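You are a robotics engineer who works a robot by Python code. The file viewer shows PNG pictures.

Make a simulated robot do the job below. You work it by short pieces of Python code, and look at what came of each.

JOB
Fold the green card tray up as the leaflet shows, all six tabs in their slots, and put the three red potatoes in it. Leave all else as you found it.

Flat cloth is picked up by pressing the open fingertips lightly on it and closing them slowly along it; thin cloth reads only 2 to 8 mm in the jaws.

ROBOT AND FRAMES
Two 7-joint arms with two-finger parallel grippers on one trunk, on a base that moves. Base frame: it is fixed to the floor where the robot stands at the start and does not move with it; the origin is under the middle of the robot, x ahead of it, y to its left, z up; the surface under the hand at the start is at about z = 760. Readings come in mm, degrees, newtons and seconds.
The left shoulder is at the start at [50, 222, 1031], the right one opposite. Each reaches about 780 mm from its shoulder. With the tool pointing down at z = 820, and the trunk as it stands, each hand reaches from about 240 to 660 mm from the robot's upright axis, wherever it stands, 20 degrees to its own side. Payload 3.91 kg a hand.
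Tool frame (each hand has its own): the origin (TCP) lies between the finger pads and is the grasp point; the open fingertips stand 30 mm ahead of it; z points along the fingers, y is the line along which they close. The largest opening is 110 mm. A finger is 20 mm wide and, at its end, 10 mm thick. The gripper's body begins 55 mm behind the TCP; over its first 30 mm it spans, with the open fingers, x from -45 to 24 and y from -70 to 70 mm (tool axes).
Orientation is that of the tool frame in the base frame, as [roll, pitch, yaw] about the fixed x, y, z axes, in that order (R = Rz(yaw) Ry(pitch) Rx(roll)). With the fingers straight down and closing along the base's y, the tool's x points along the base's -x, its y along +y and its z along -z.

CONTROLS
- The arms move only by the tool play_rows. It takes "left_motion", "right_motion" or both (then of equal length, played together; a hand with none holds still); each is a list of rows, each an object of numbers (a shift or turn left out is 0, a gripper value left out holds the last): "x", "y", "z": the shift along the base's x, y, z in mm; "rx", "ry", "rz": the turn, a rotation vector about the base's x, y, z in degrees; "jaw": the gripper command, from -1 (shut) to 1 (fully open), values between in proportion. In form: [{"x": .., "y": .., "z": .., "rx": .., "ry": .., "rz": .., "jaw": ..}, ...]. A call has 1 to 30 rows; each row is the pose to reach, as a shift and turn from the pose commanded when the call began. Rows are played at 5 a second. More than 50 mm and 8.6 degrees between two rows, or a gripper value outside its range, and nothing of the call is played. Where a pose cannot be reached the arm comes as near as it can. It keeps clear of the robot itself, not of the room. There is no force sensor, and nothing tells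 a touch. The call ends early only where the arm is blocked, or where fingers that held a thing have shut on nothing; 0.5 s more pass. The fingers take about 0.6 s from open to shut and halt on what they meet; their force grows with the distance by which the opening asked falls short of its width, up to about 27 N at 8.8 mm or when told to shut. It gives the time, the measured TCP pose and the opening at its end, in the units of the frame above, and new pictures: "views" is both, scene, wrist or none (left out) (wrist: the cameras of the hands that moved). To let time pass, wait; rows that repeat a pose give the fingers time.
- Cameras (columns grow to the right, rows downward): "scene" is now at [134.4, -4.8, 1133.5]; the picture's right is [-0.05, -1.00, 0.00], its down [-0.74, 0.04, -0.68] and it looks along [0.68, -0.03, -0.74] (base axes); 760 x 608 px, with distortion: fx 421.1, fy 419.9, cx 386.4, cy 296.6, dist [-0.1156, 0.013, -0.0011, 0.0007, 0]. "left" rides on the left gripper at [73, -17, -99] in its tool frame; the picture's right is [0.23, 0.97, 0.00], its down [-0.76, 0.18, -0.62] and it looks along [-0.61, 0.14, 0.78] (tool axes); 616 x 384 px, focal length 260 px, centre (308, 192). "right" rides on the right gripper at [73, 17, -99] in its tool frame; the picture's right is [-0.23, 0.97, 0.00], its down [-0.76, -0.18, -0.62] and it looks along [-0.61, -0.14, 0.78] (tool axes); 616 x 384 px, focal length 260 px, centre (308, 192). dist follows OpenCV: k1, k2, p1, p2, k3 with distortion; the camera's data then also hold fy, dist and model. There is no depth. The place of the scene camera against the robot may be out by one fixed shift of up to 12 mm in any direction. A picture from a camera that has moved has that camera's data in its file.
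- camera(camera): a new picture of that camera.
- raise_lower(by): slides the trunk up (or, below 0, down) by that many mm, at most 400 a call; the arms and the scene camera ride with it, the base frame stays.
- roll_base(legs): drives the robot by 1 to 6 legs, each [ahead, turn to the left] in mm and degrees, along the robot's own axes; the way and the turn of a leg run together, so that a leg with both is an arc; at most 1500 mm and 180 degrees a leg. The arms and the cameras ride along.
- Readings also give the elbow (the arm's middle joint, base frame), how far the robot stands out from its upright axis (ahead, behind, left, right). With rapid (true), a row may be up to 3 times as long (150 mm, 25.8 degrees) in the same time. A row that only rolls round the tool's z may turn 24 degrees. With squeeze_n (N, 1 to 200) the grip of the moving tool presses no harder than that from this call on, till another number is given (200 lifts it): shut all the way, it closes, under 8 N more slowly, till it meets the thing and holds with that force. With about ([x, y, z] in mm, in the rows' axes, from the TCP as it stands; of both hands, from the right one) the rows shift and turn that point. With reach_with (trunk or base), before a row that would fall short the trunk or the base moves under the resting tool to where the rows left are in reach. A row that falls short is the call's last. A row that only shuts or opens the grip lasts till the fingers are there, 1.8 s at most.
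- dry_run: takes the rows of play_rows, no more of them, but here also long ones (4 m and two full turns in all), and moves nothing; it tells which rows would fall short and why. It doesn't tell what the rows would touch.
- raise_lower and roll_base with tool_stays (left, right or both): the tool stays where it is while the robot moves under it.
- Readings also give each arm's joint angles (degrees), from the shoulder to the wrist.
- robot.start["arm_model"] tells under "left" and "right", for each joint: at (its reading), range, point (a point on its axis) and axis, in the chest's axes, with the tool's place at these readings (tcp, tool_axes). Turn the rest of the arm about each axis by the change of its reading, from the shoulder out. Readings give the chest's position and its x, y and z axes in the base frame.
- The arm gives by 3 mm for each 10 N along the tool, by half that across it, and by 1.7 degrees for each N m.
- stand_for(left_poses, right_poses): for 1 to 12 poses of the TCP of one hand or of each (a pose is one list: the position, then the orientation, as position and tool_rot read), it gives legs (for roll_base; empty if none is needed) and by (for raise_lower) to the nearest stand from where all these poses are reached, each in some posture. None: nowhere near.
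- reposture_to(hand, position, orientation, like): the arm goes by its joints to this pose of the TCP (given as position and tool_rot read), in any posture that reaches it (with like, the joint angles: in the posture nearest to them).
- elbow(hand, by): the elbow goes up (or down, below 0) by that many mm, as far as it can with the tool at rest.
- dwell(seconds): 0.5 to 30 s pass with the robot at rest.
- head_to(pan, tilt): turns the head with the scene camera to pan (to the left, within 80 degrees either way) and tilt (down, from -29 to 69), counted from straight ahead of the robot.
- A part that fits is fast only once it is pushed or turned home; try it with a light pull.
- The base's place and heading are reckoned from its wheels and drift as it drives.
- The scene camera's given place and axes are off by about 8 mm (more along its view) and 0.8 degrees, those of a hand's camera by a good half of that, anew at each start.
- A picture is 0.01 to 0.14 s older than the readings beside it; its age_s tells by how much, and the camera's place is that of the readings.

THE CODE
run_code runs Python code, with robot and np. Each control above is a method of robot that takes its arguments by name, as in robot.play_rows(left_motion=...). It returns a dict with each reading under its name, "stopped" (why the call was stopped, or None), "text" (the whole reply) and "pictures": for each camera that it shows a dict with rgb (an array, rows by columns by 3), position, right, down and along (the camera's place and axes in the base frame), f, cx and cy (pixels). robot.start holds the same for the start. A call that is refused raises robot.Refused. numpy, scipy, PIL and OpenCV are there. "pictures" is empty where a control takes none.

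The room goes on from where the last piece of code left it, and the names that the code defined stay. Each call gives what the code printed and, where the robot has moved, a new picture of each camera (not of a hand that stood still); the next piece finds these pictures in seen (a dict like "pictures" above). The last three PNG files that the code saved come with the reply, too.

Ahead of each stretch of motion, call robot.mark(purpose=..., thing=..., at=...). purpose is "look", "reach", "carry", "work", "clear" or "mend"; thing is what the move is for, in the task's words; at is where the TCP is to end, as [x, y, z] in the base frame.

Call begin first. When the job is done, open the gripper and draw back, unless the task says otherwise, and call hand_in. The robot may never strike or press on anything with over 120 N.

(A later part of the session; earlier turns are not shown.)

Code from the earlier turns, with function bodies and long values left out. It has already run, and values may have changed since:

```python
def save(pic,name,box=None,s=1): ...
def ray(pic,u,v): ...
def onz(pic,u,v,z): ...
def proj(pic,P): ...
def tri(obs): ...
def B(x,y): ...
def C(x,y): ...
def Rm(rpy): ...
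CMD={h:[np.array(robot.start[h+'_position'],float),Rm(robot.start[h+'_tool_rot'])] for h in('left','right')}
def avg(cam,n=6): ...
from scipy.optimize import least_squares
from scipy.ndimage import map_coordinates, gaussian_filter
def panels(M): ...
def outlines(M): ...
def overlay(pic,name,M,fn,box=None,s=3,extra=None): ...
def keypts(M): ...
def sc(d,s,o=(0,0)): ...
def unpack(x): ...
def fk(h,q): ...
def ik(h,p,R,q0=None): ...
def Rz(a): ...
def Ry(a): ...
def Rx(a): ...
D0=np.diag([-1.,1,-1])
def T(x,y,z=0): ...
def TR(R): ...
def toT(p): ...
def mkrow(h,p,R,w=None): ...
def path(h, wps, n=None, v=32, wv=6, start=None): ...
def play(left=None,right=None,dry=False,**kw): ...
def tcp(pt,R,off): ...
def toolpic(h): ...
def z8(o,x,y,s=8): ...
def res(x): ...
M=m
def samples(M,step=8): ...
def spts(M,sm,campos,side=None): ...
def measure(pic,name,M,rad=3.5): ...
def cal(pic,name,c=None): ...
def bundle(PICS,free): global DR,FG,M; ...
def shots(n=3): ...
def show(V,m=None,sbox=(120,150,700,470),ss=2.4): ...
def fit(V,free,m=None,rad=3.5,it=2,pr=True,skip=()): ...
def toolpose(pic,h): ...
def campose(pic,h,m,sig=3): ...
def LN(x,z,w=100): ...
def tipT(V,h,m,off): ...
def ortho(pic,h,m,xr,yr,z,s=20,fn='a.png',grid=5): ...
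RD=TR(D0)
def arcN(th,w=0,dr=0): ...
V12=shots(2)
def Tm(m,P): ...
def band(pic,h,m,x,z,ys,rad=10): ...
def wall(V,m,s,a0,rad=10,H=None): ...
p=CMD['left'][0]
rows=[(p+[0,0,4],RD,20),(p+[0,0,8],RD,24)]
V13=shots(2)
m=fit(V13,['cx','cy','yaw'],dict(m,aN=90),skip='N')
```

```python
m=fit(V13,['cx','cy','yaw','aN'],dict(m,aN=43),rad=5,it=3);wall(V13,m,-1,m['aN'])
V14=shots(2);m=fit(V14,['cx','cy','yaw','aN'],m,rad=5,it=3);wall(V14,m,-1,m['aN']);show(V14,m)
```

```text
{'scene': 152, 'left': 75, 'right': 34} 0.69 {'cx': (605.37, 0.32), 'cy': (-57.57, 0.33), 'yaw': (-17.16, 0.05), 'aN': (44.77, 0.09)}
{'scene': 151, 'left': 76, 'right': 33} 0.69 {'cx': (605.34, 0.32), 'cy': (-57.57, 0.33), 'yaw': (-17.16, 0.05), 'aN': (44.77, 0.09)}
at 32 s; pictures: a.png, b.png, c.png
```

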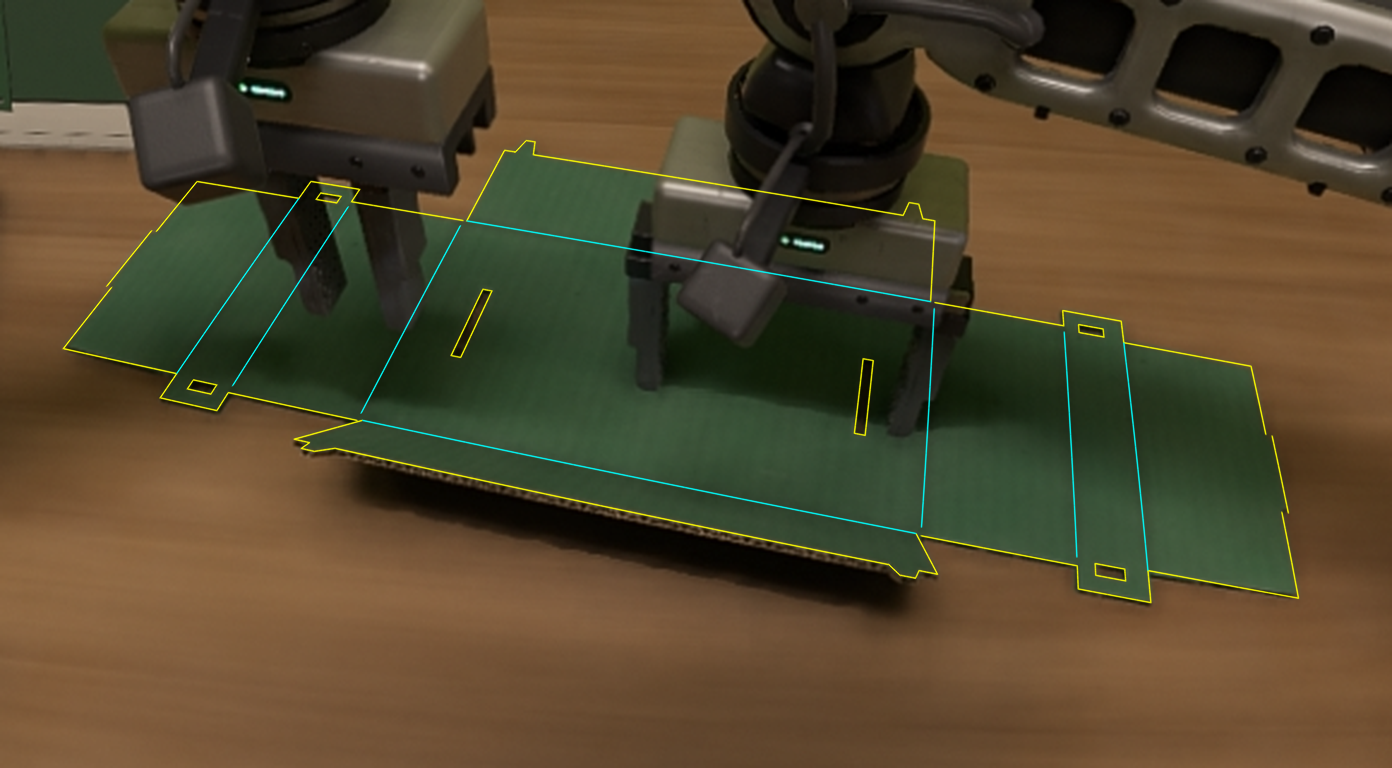

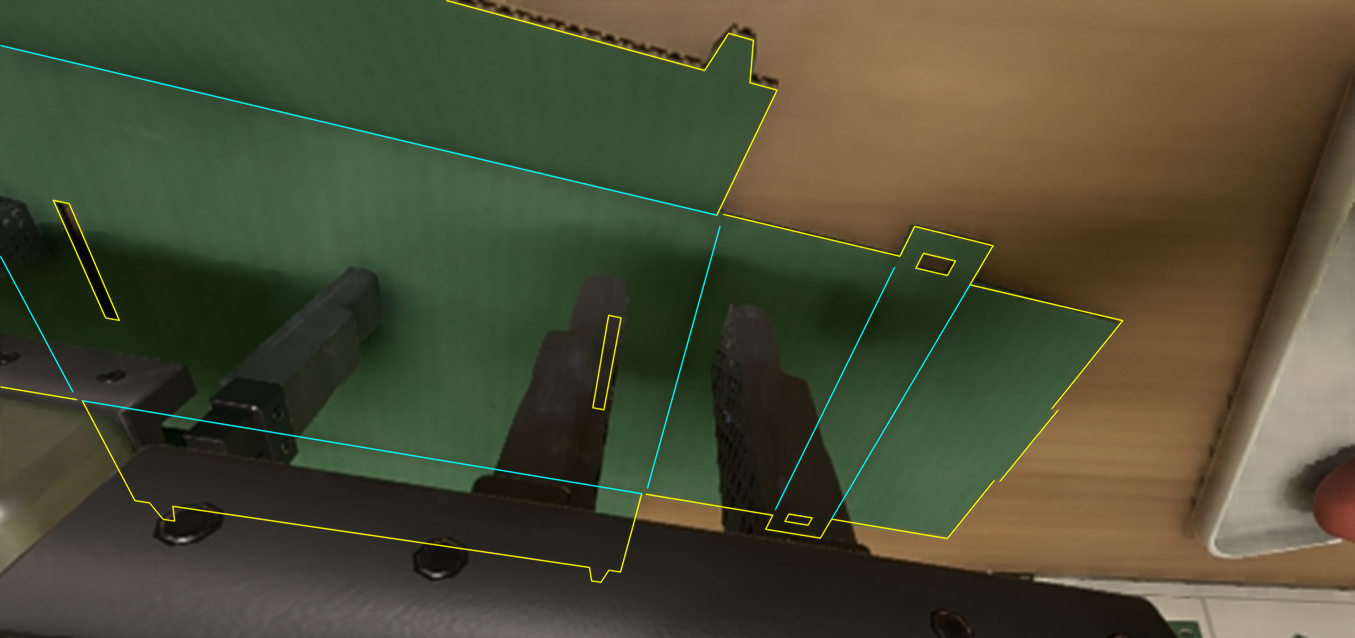

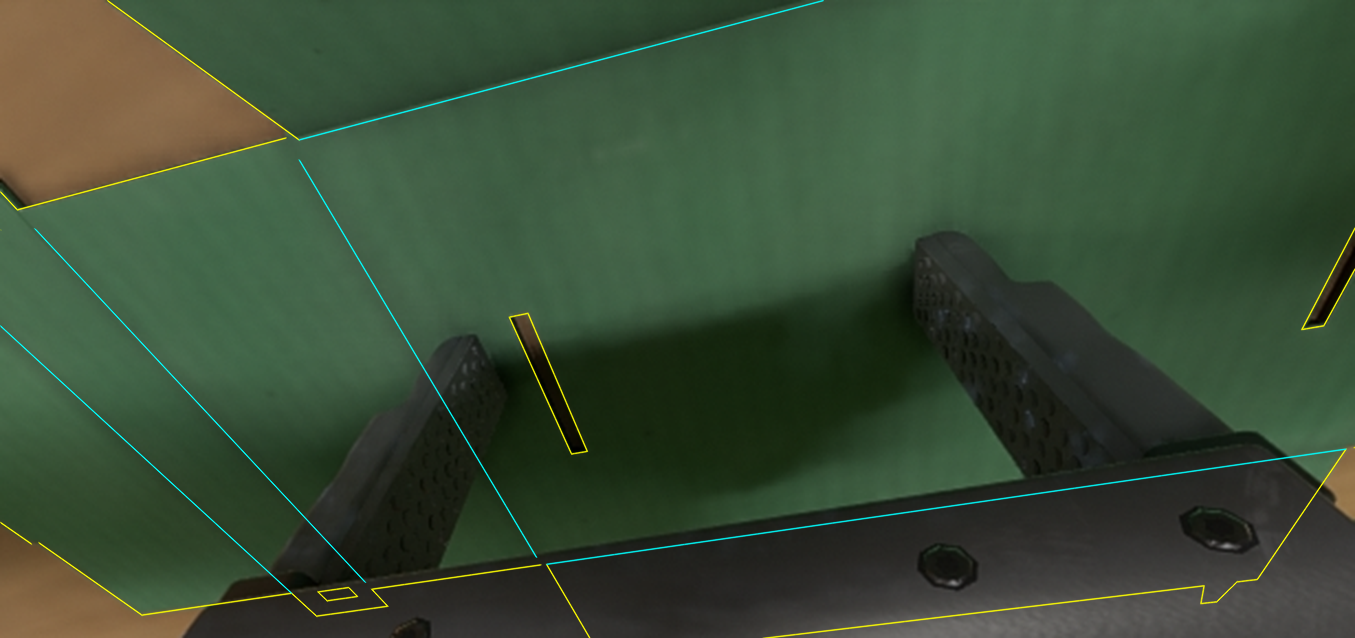

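```python
M.update(cx=m['cx'],cy=m['cy'],yaw=m['yaw'],aN=m['aN'],t=2.9);RD=TR(D0)
CMD['left'][0]=CMD['left'][0]+Rz(M['yaw'])@[-.2,-.9,-.6]
CMD['right'][0]=CMD['right'][0]+Rz(M['yaw'])@[-.4,-.5,-.3]
def pushW(th,s=-1,y=113,w=30,back=0):
    a=np.radians(th);rr=63.9 if th<=90 else 52;dz=-11.9 if th<=90 else 0
    return (T(s*(70+rr*np.cos(a)+1.5*np.sin(a)+10+back),y,1.4+rr*np.sin(a)-1.5*np.cos(a)+dz+30),RD,w)
pl_=path('left',[(T(-118,113,93),RD,30),(T(-131,113,80),RD,30),pushW(45,back=3)],n=7)
pr_=[(CMD['right'][0]+[0,0,9],CMD['right'][1],104),(T(-9,-53,41),RD,96),(T(-3,-47,41),RD,85),(T(0,-45,39),RD,85),(T(0,-45,34),RD,85),(T(0,-45,28),RD,85),(T(0,-45,24),RD,85)]
robot.mark(purpose='reach',thing='near long wall of the green card tray',at=list(pl_[-1][0]))
r=play(pl_,pr_,squeeze_n=200)
rows=[pushW(t) for t in(50,62,76,90,104,117,127,133)]
robot.mark(purpose='work',thing='near long wall of the green card tray',at=list(rows[-1][0]))
r=play(rows)
V15=shots(1);m=fit(V15,['cx','cy','yaw'],dict(m,aN=132),skip='N');show(V15,m);print(tipT(V15,'left',m,(0,0,30)),toT(rows[-1][0]));wall(V15,m,-1,132)
```

```text
left T [-129.7  112.7   63.6] err(T) [-0.4 -0.3 -0. ] rot [ 0.  -0.2  0.2] w 30.3 q [ 81.  50. -84. 127.  85. -93.  70.]
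right T [  0.9 -45.1  33.3] err(T) [ 0.9 -0.1  9.3] rot [ 0.  -0.4  0.1] w 85.1 q [  81.   14.  -87.   86.  -99.   90. -101.]
t 34.0
left T [-46.  112.3  71.8] err(T) [-0.4 -0.7  1.3] rot [-0.1  0.1 -0.1] w 30.6 q [ 83.  41. -84. 107.  86. -94.  58.]
right T [  1.4 -45.4  34. ] err(T) [ 1.4 -0.4 10. ] rot [-0.  -0.5 -0.2] w 85.2 q [  81.   14.  -87.   86.  -99.   90. -101.]
t 36.0
{'scene': 76, 'left': 2, 'right': 16} 0.61 {'cx': (607.43, 0.52), 'cy': (-58.74, 0.41), 'yaw': (-18.37, 0.09)}
[-51.4 112.5  41. ] [-45.6 113.   70.5]
left 2 angle 125.05 res 0.01
right 7 angle 127.65 res 0.14
x,z [-28.93, 46.56]
at 36 s; pictures: scene, right, left, a.png, b.png, c.png
```

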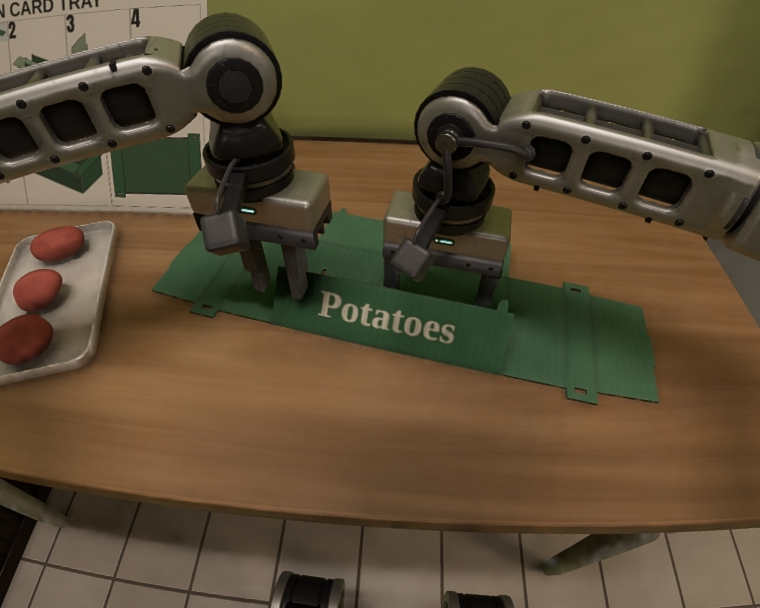

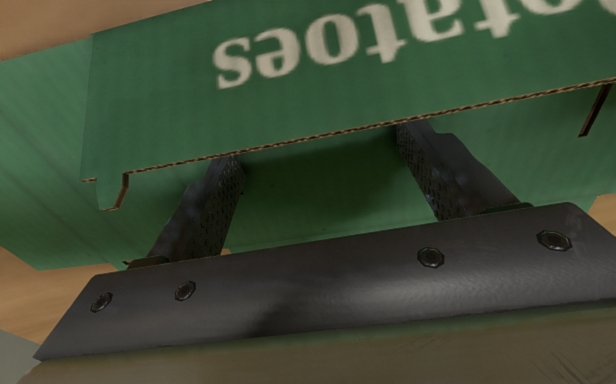

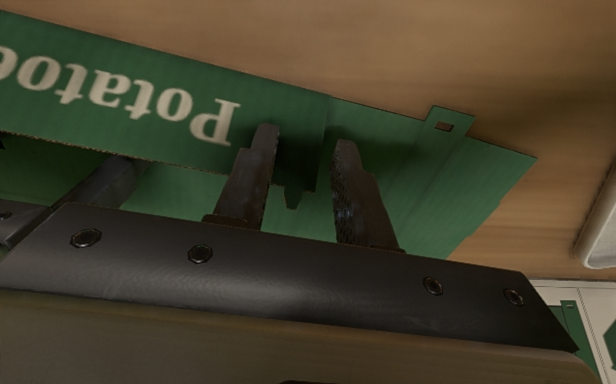

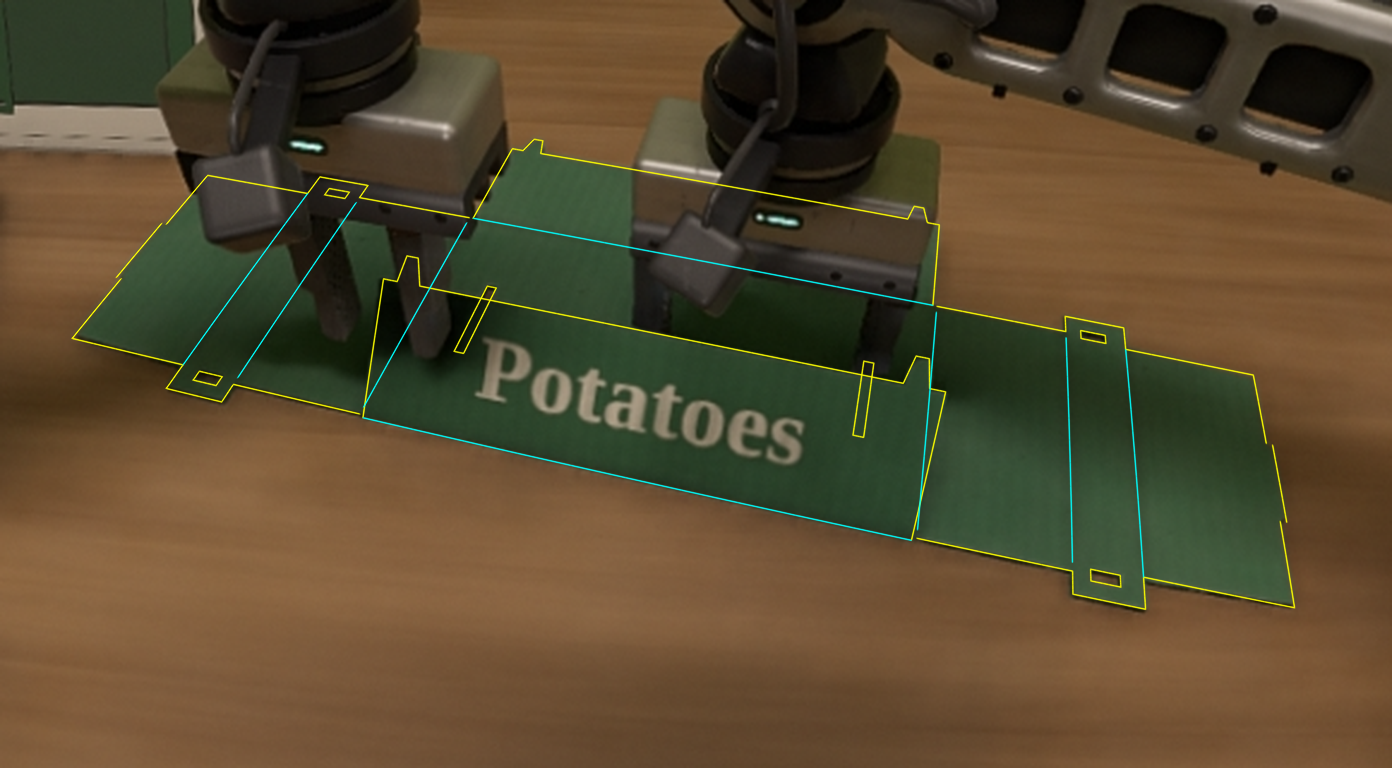

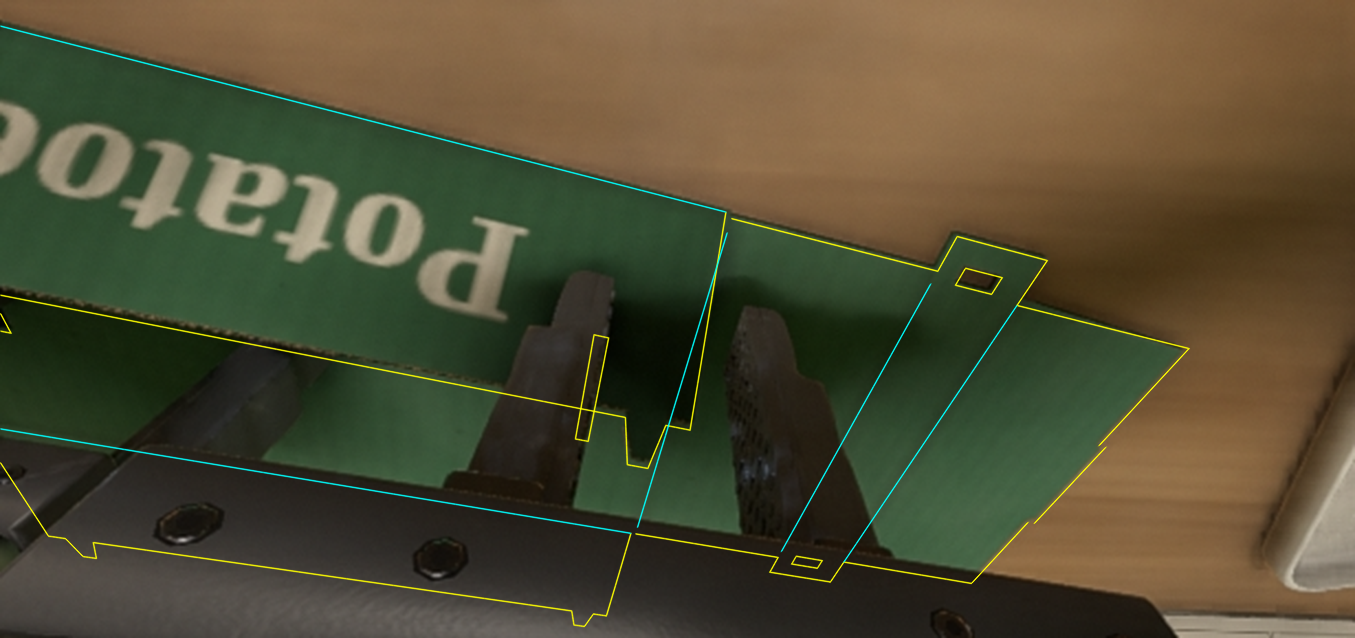

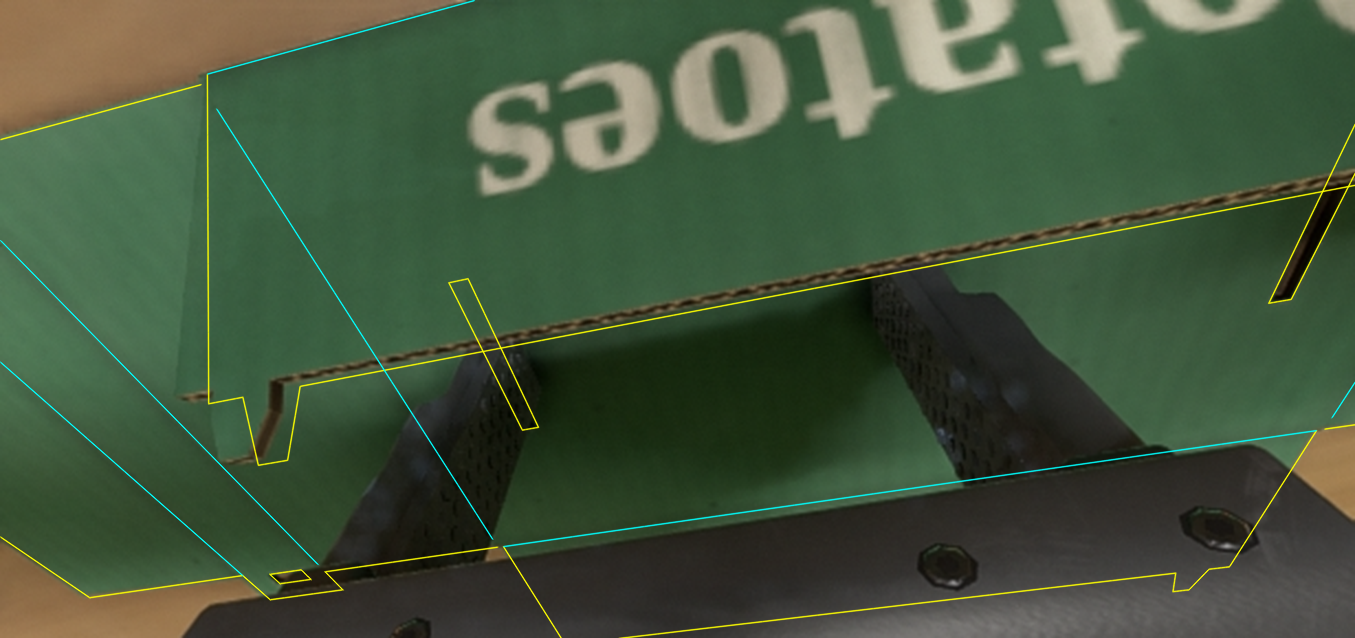

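```python
m=fit(V15,['cx','cy','yaw'],dict(m,aN=128),skip='N',it=3);wall(V15,m,-1,128);print(tipT(V15,'left',m,(0,0,30)))
M.update(cx=m['cx'],cy=m['cy'],yaw=m['yaw']);RD=TR(D0)
rows=[pushW(t) for t in(120,106,92,81,75)]
robot.mark(purpose='work',thing='near long wall of the green card tray',at=list(rows[-1][0]))
r=play(rows)
V16=shots(1);m=fit(V16,['cx','cy','yaw'],dict(m,aN=80),skip='N',it=3);show(V16,m);print(tipT(V16,'left',m,(0,0,30)),toT(rows[-1][0]));wall(V16,m,-1,80)
```

```text
{'scene': 105, 'left': 36, 'right': 26} 0.66 {'cx': (607.15, 0.32), 'cy': (-58.72, 0.37), 'yaw': (-18.46, 0.05)}
left 3 angle 128.49 res 0.12
right 6 angle 128.19 res 0.12
x,z [-30.7, 50.63]
[-51.2 112.8  40.8]
left T [-98.  113.4  80.8] err(T) [-0.   0.4 -0. ] rot [ 0.1 -0.1  0.3] w 30.5 q [ 85.  47. -84. 119.  88. -94.  63.]
right T [  0.3 -44.8  34. ] err(T) [ 1.4 -0.3 10. ] rot [ 0.  -0.5 -0.2] w 85.2 q [  81.   14.  -87.   86.  -99.   90. -101.]
t 37.4
{'scene': 91, 'left': 39, 'right': 22} 0.62 {'cx': (607.08, 0.32), 'cy': (-58.81, 0.35), 'yaw': (-18.43, 0.05)}
[-98.4 114.   49.8] [-98.  113.   80.8]
left 5 angle 74.21 res 0.06
at 37 s; pictures: scene, left, a.png, b.png, c.png
```

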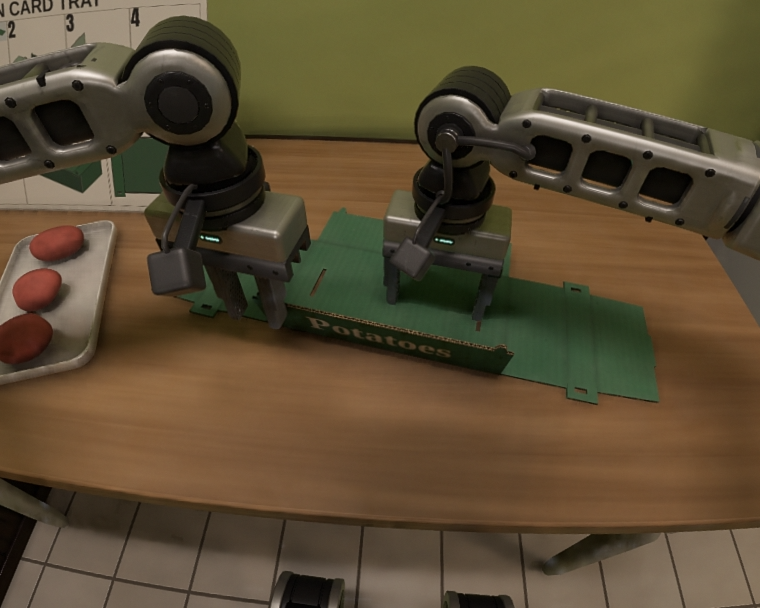

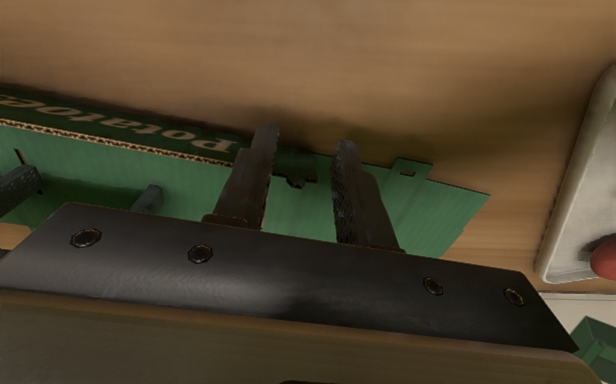

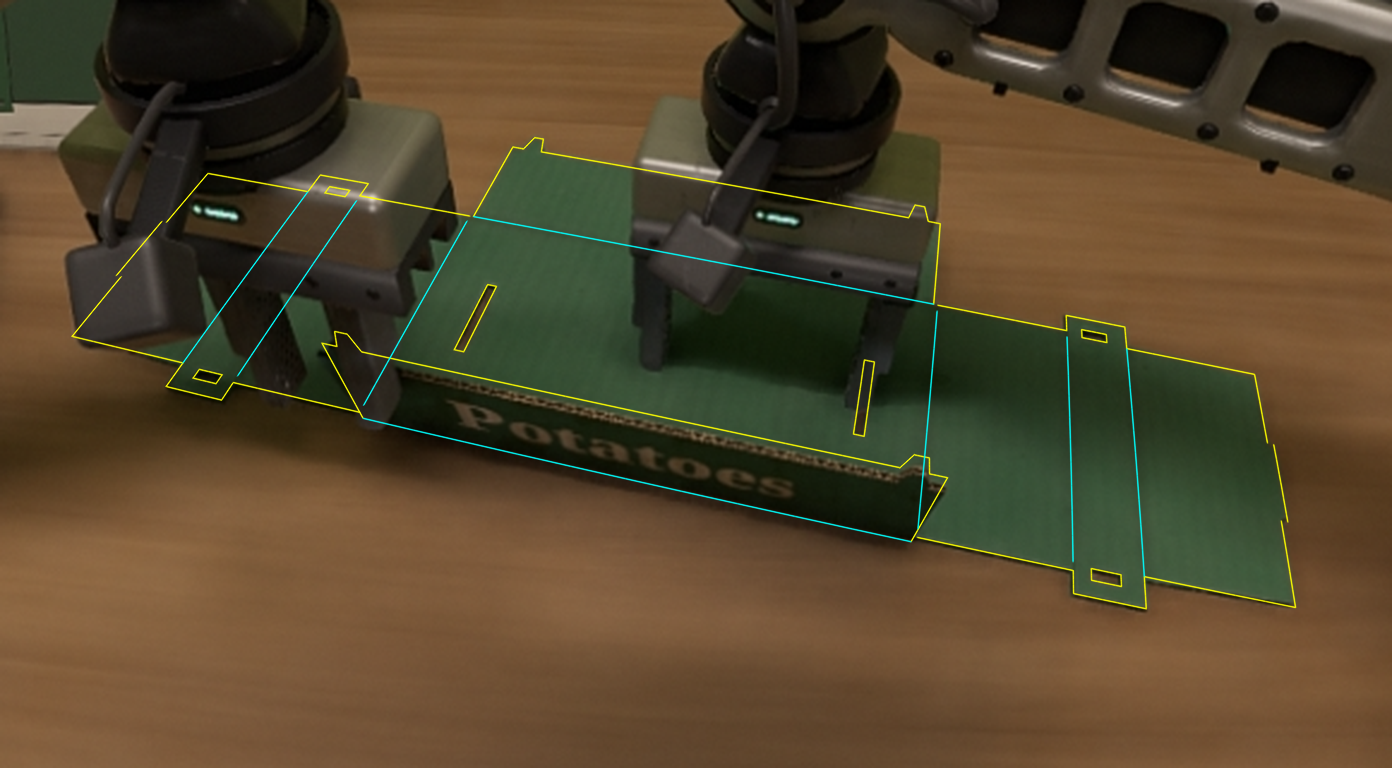

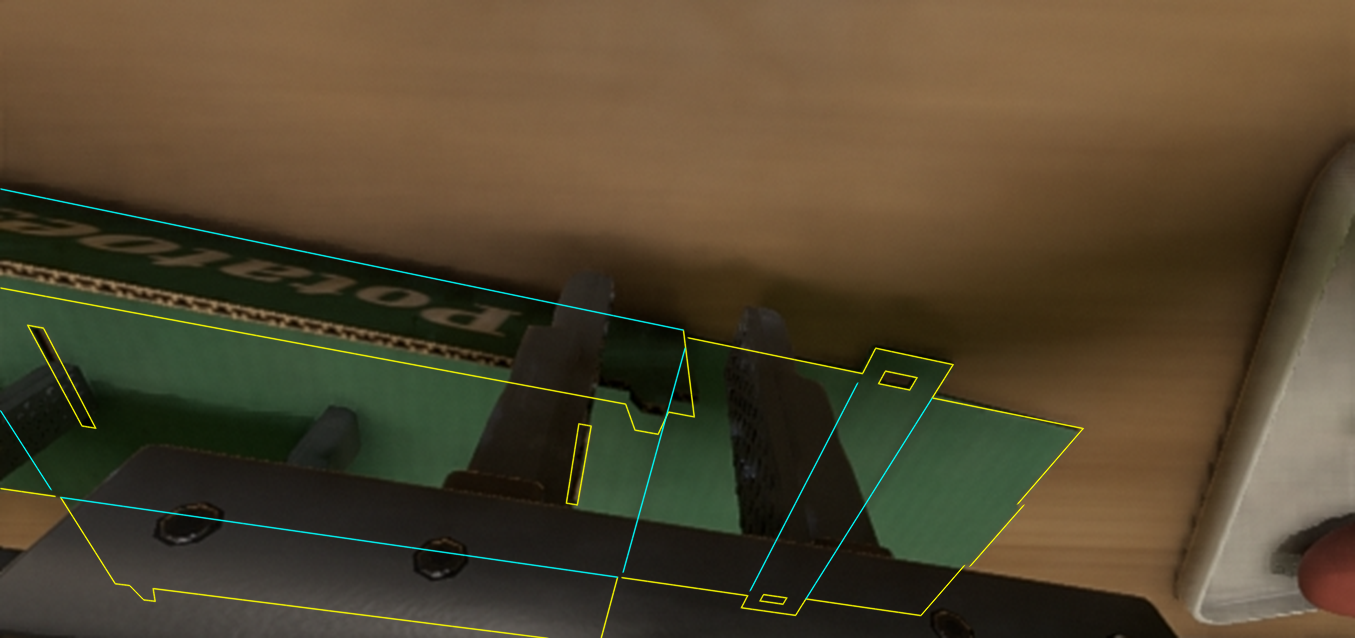

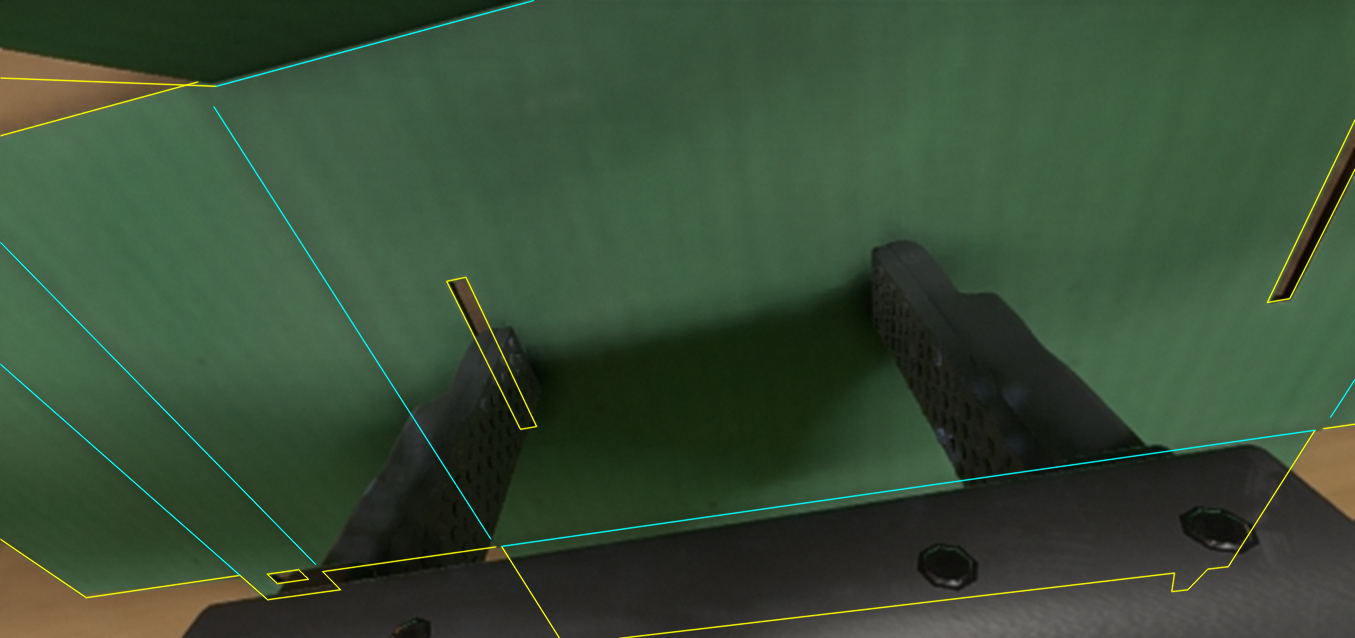

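```python
rows=[pushW(t) for t in(68,61)]
robot.mark(purpose='work',thing='near long wall of the green card tray',at=list(rows[-1][0]))
r=play(rows)
V17=shots(1);m=fit(V17,['cx','cy','yaw'],dict(m,aN=68),skip='N',it=3);print(tipT(V17,'left',m,(0,0,30)),toT(rows[-1][0]))
for a in(64,70): o=wall(V17,m,-1,a)
show(V17,m)
```

```text
left T [-112.3  113.2   74.9] err(T) [0.  0.2 0.2] rot [ 0.1 -0.1  0.3] w 30.5 q [ 84.  48. -84. 122.  87. -93.  65.]
right T [  0.3 -44.8  34. ] err(T) [ 1.4 -0.3 10. ] rot [ 0.  -0.5 -0.2] w 85.2 q [  81.   14.  -87.   86.  -99.   90. -101.]
t 38.2
{'scene': 91, 'left': 32, 'right': 14} 0.67 {'cx': (606.67, 0.34), 'cy': (-58.68, 0.36), 'yaw': (-18.41, 0.05)}
[-112.7  113.8   44. ] [-112.3  113.    74.7]
scene 2 angle 63.03 res 0.16
left 2 angle 63.05 res 0.08
at 38 s; pictures: scene, left, a.png, b.png, c.png
```

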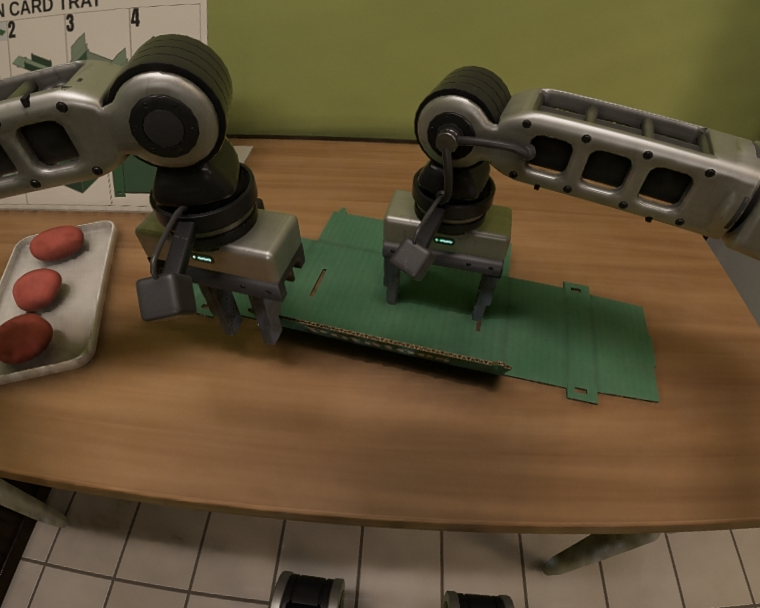

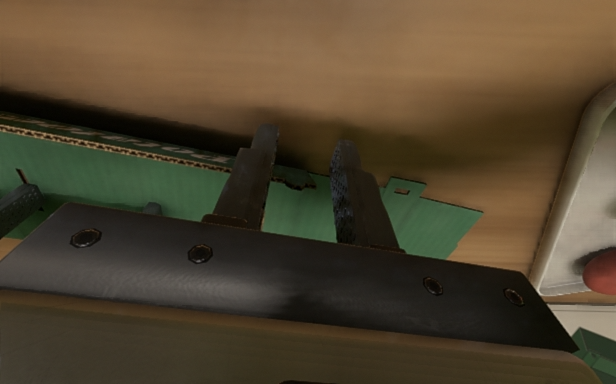

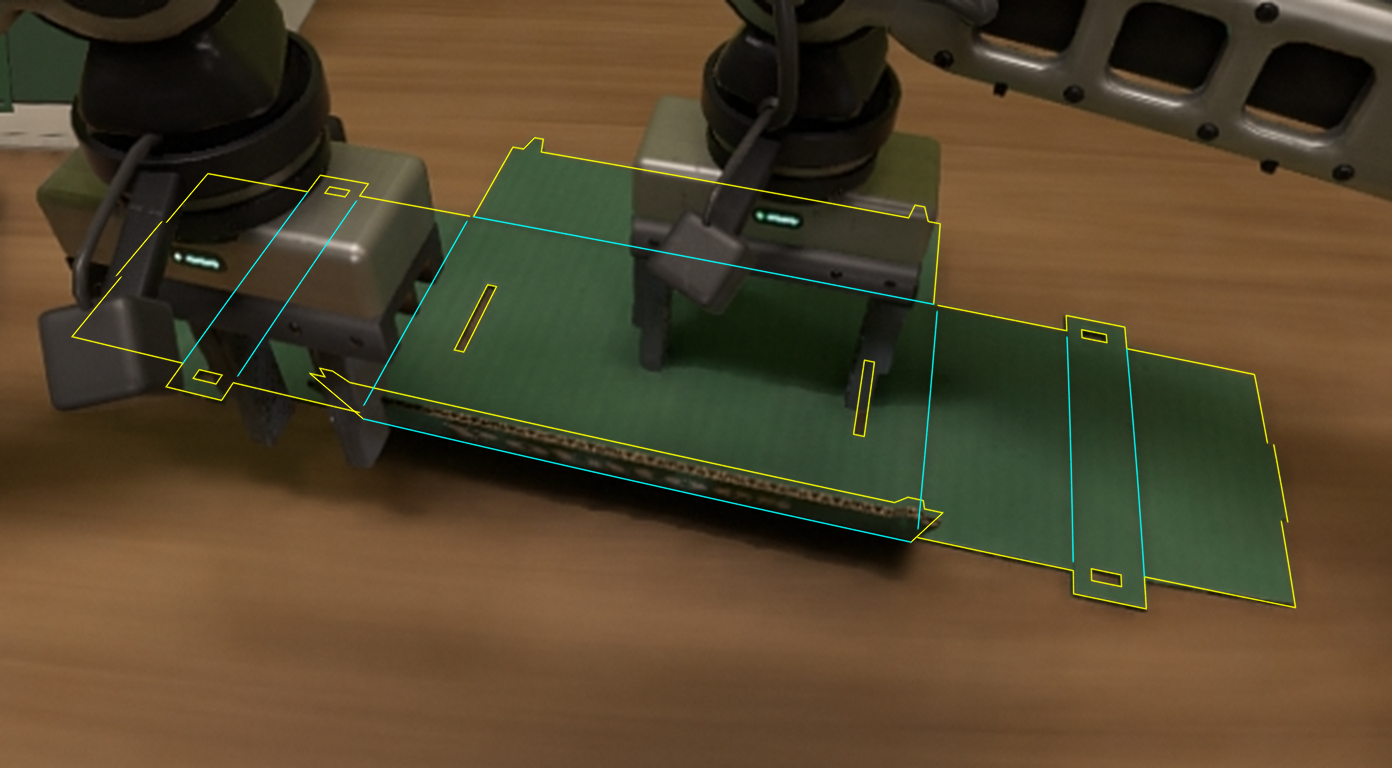

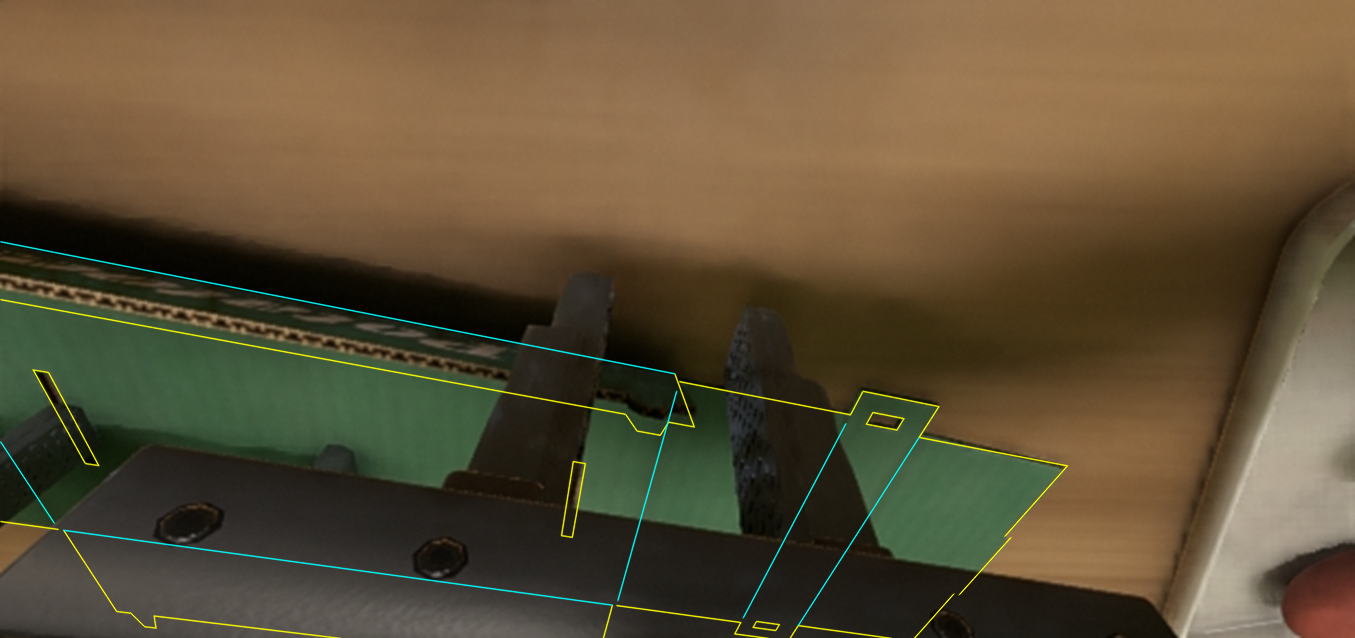

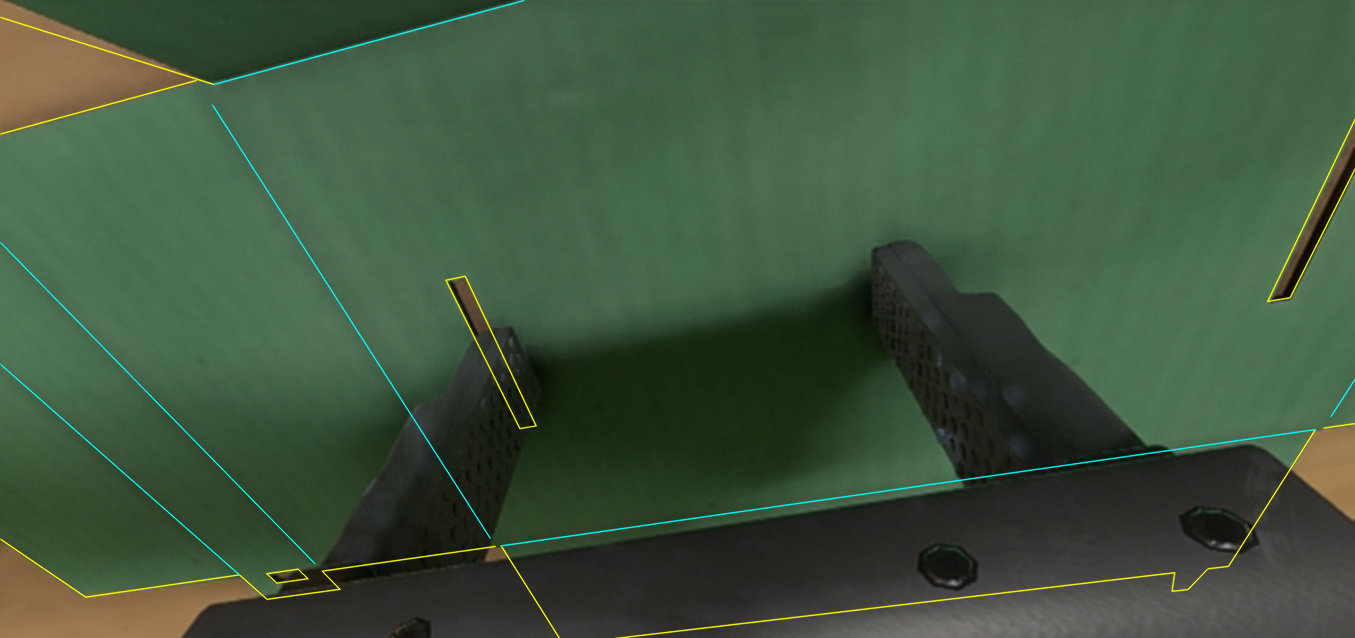

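```python
rows=[pushW(t) for t in(70,88,108,127,141,150,154)]
robot.mark(purpose='work',thing='near long wall of the green card tray',at=list(rows[-1][0]))
r=play(rows)
V18=shots(1);m=fit(V18,['cx','cy','yaw'],dict(m,aN=151),skip='N',it=4,rad=5);print(tipT(V18,'left',m,(0,0,30)),toT(rows[-1][0]));wall(V18,m,-1,151)
show(V18,m)
```

```text
left T [-33.9 114.1  58. ] err(T) [0.  1.1 2.5] rot [-0.2 -0.1  0.2] w 30.4 q [ 82.  40. -84. 102.  84. -92.  54.]
right T [  0.3 -44.8  34. ] err(T) [ 1.4 -0.3 10. ] rot [ 0.  -0.5 -0.2] w 85.2 q [  81.   14.  -87.   86.  -99.   90. -101.]
t 39.9
{'scene': 103, 'left': 44, 'right': 26} 0.85 {'cx': (607.31, 0.32), 'cy': (-58.46, 0.36), 'yaw': (-18.42, 0.05)}
[-34.4 113.7  26.1] [-33.9 113.   55.5]
at 40 s; pictures: scene, left, a.png, b.png, c.png
```

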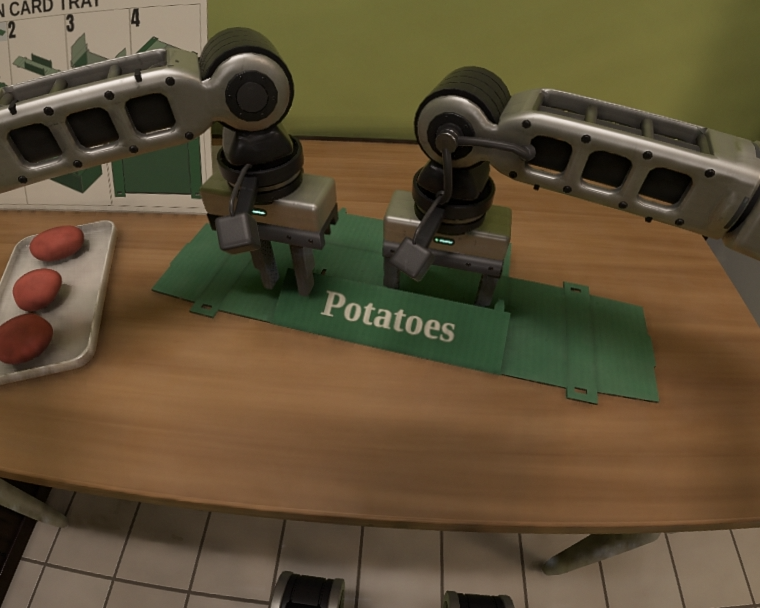

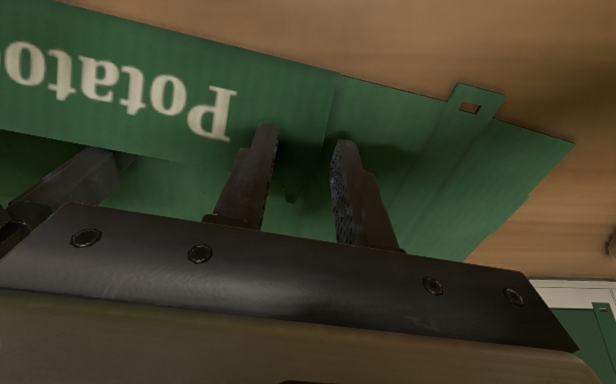

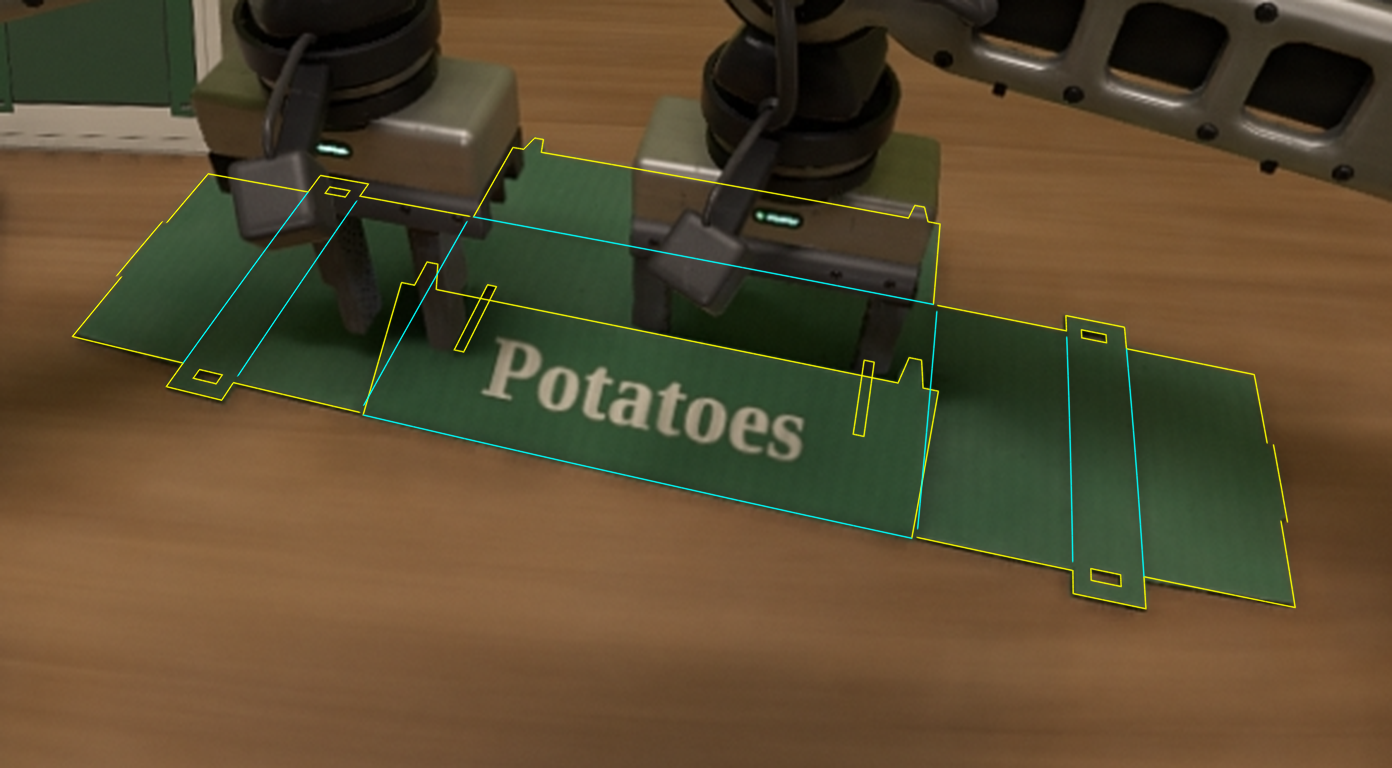

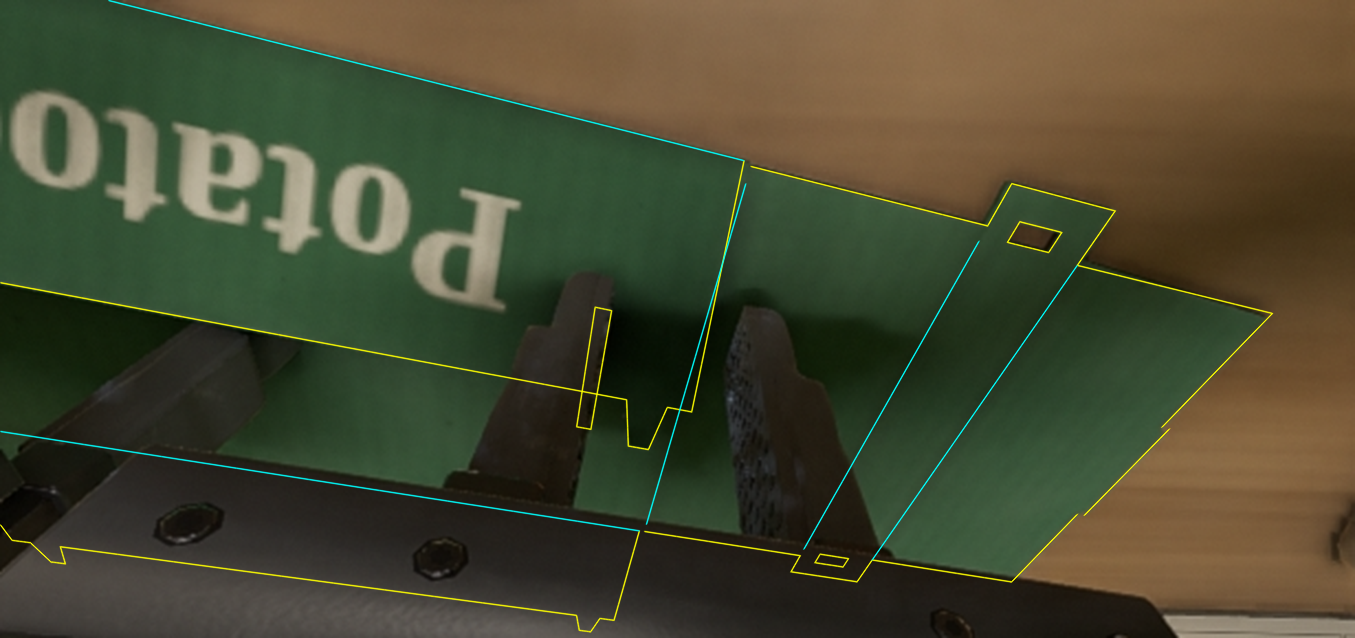

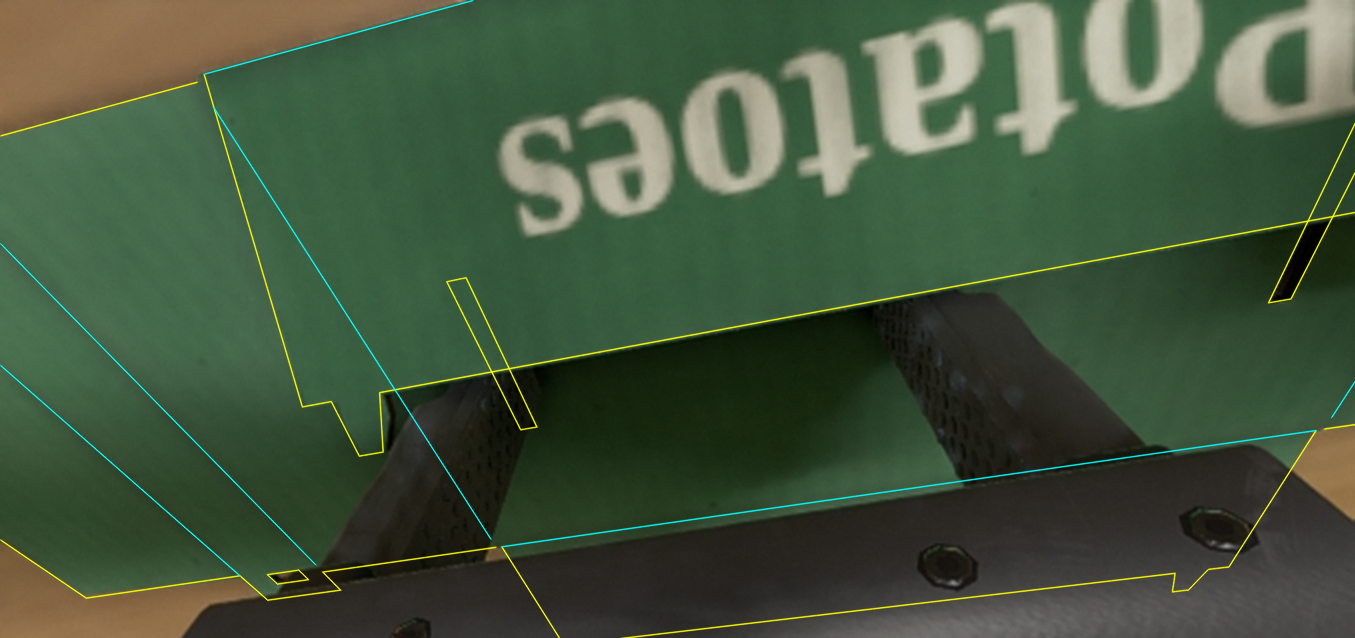

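```python
M.update(cx=607.15,cy=-58.65,yaw=-18.42);RD=TR(D0)
rows=[pushW(t) for t in(146,128,106,86)]
rows+=path('left',[(T(-92,113,104),RD,30),(T(-60,112,116),RD,28),(T(100,111,80),RD,24),(T(145.5,111,35.5),RD,24)],n=11,start=rows[-1])
rows=[(p,R,30 if i<7 else 24) for i,(p,R,w) in enumerate(rows)]
robot.mark(purpose='reach',thing='tab of the far long wall',at=list(rows[-1][0]))
r=play(rows)
V19=shots(1);m=fit(V19,['cx','cy','yaw'],dict(m,aN=75),skip='N',it=3);print(tipT(V19,'left',m,(0,0,30)),toT(rows[-1][0]));wall(V19,m,-1,75)
show(V19,m)
```

```text
left T [145.7 110.2  35. ] err(T) [ 0.2 -0.8 -0.5] rot [-0.1  0.2 -0.1] w 23.6 q [ 84.   3. -84.  27.  83. -87.  15.]
right T [  0.2 -44.9  34. ] err(T) [ 1.3 -0.3 10. ] rot [ 0.  -0.5 -0.2] w 85.2 q [  81.   14.  -87.   86.  -99.   90. -101.]
t 43.4
{'scene': 138, 'left': 30, 'right': 25} 0.59 {'cx': (607.67, 0.32), 'cy': (-58.52, 0.34), 'yaw': (-18.44, 0.05)}
[144.8 111.5   4.3] [145.5 111.   35.5]
scene 5 angle 75.77 res 0.01
at 43 s; pictures: scene, left, a.png, b.png, c.png
```

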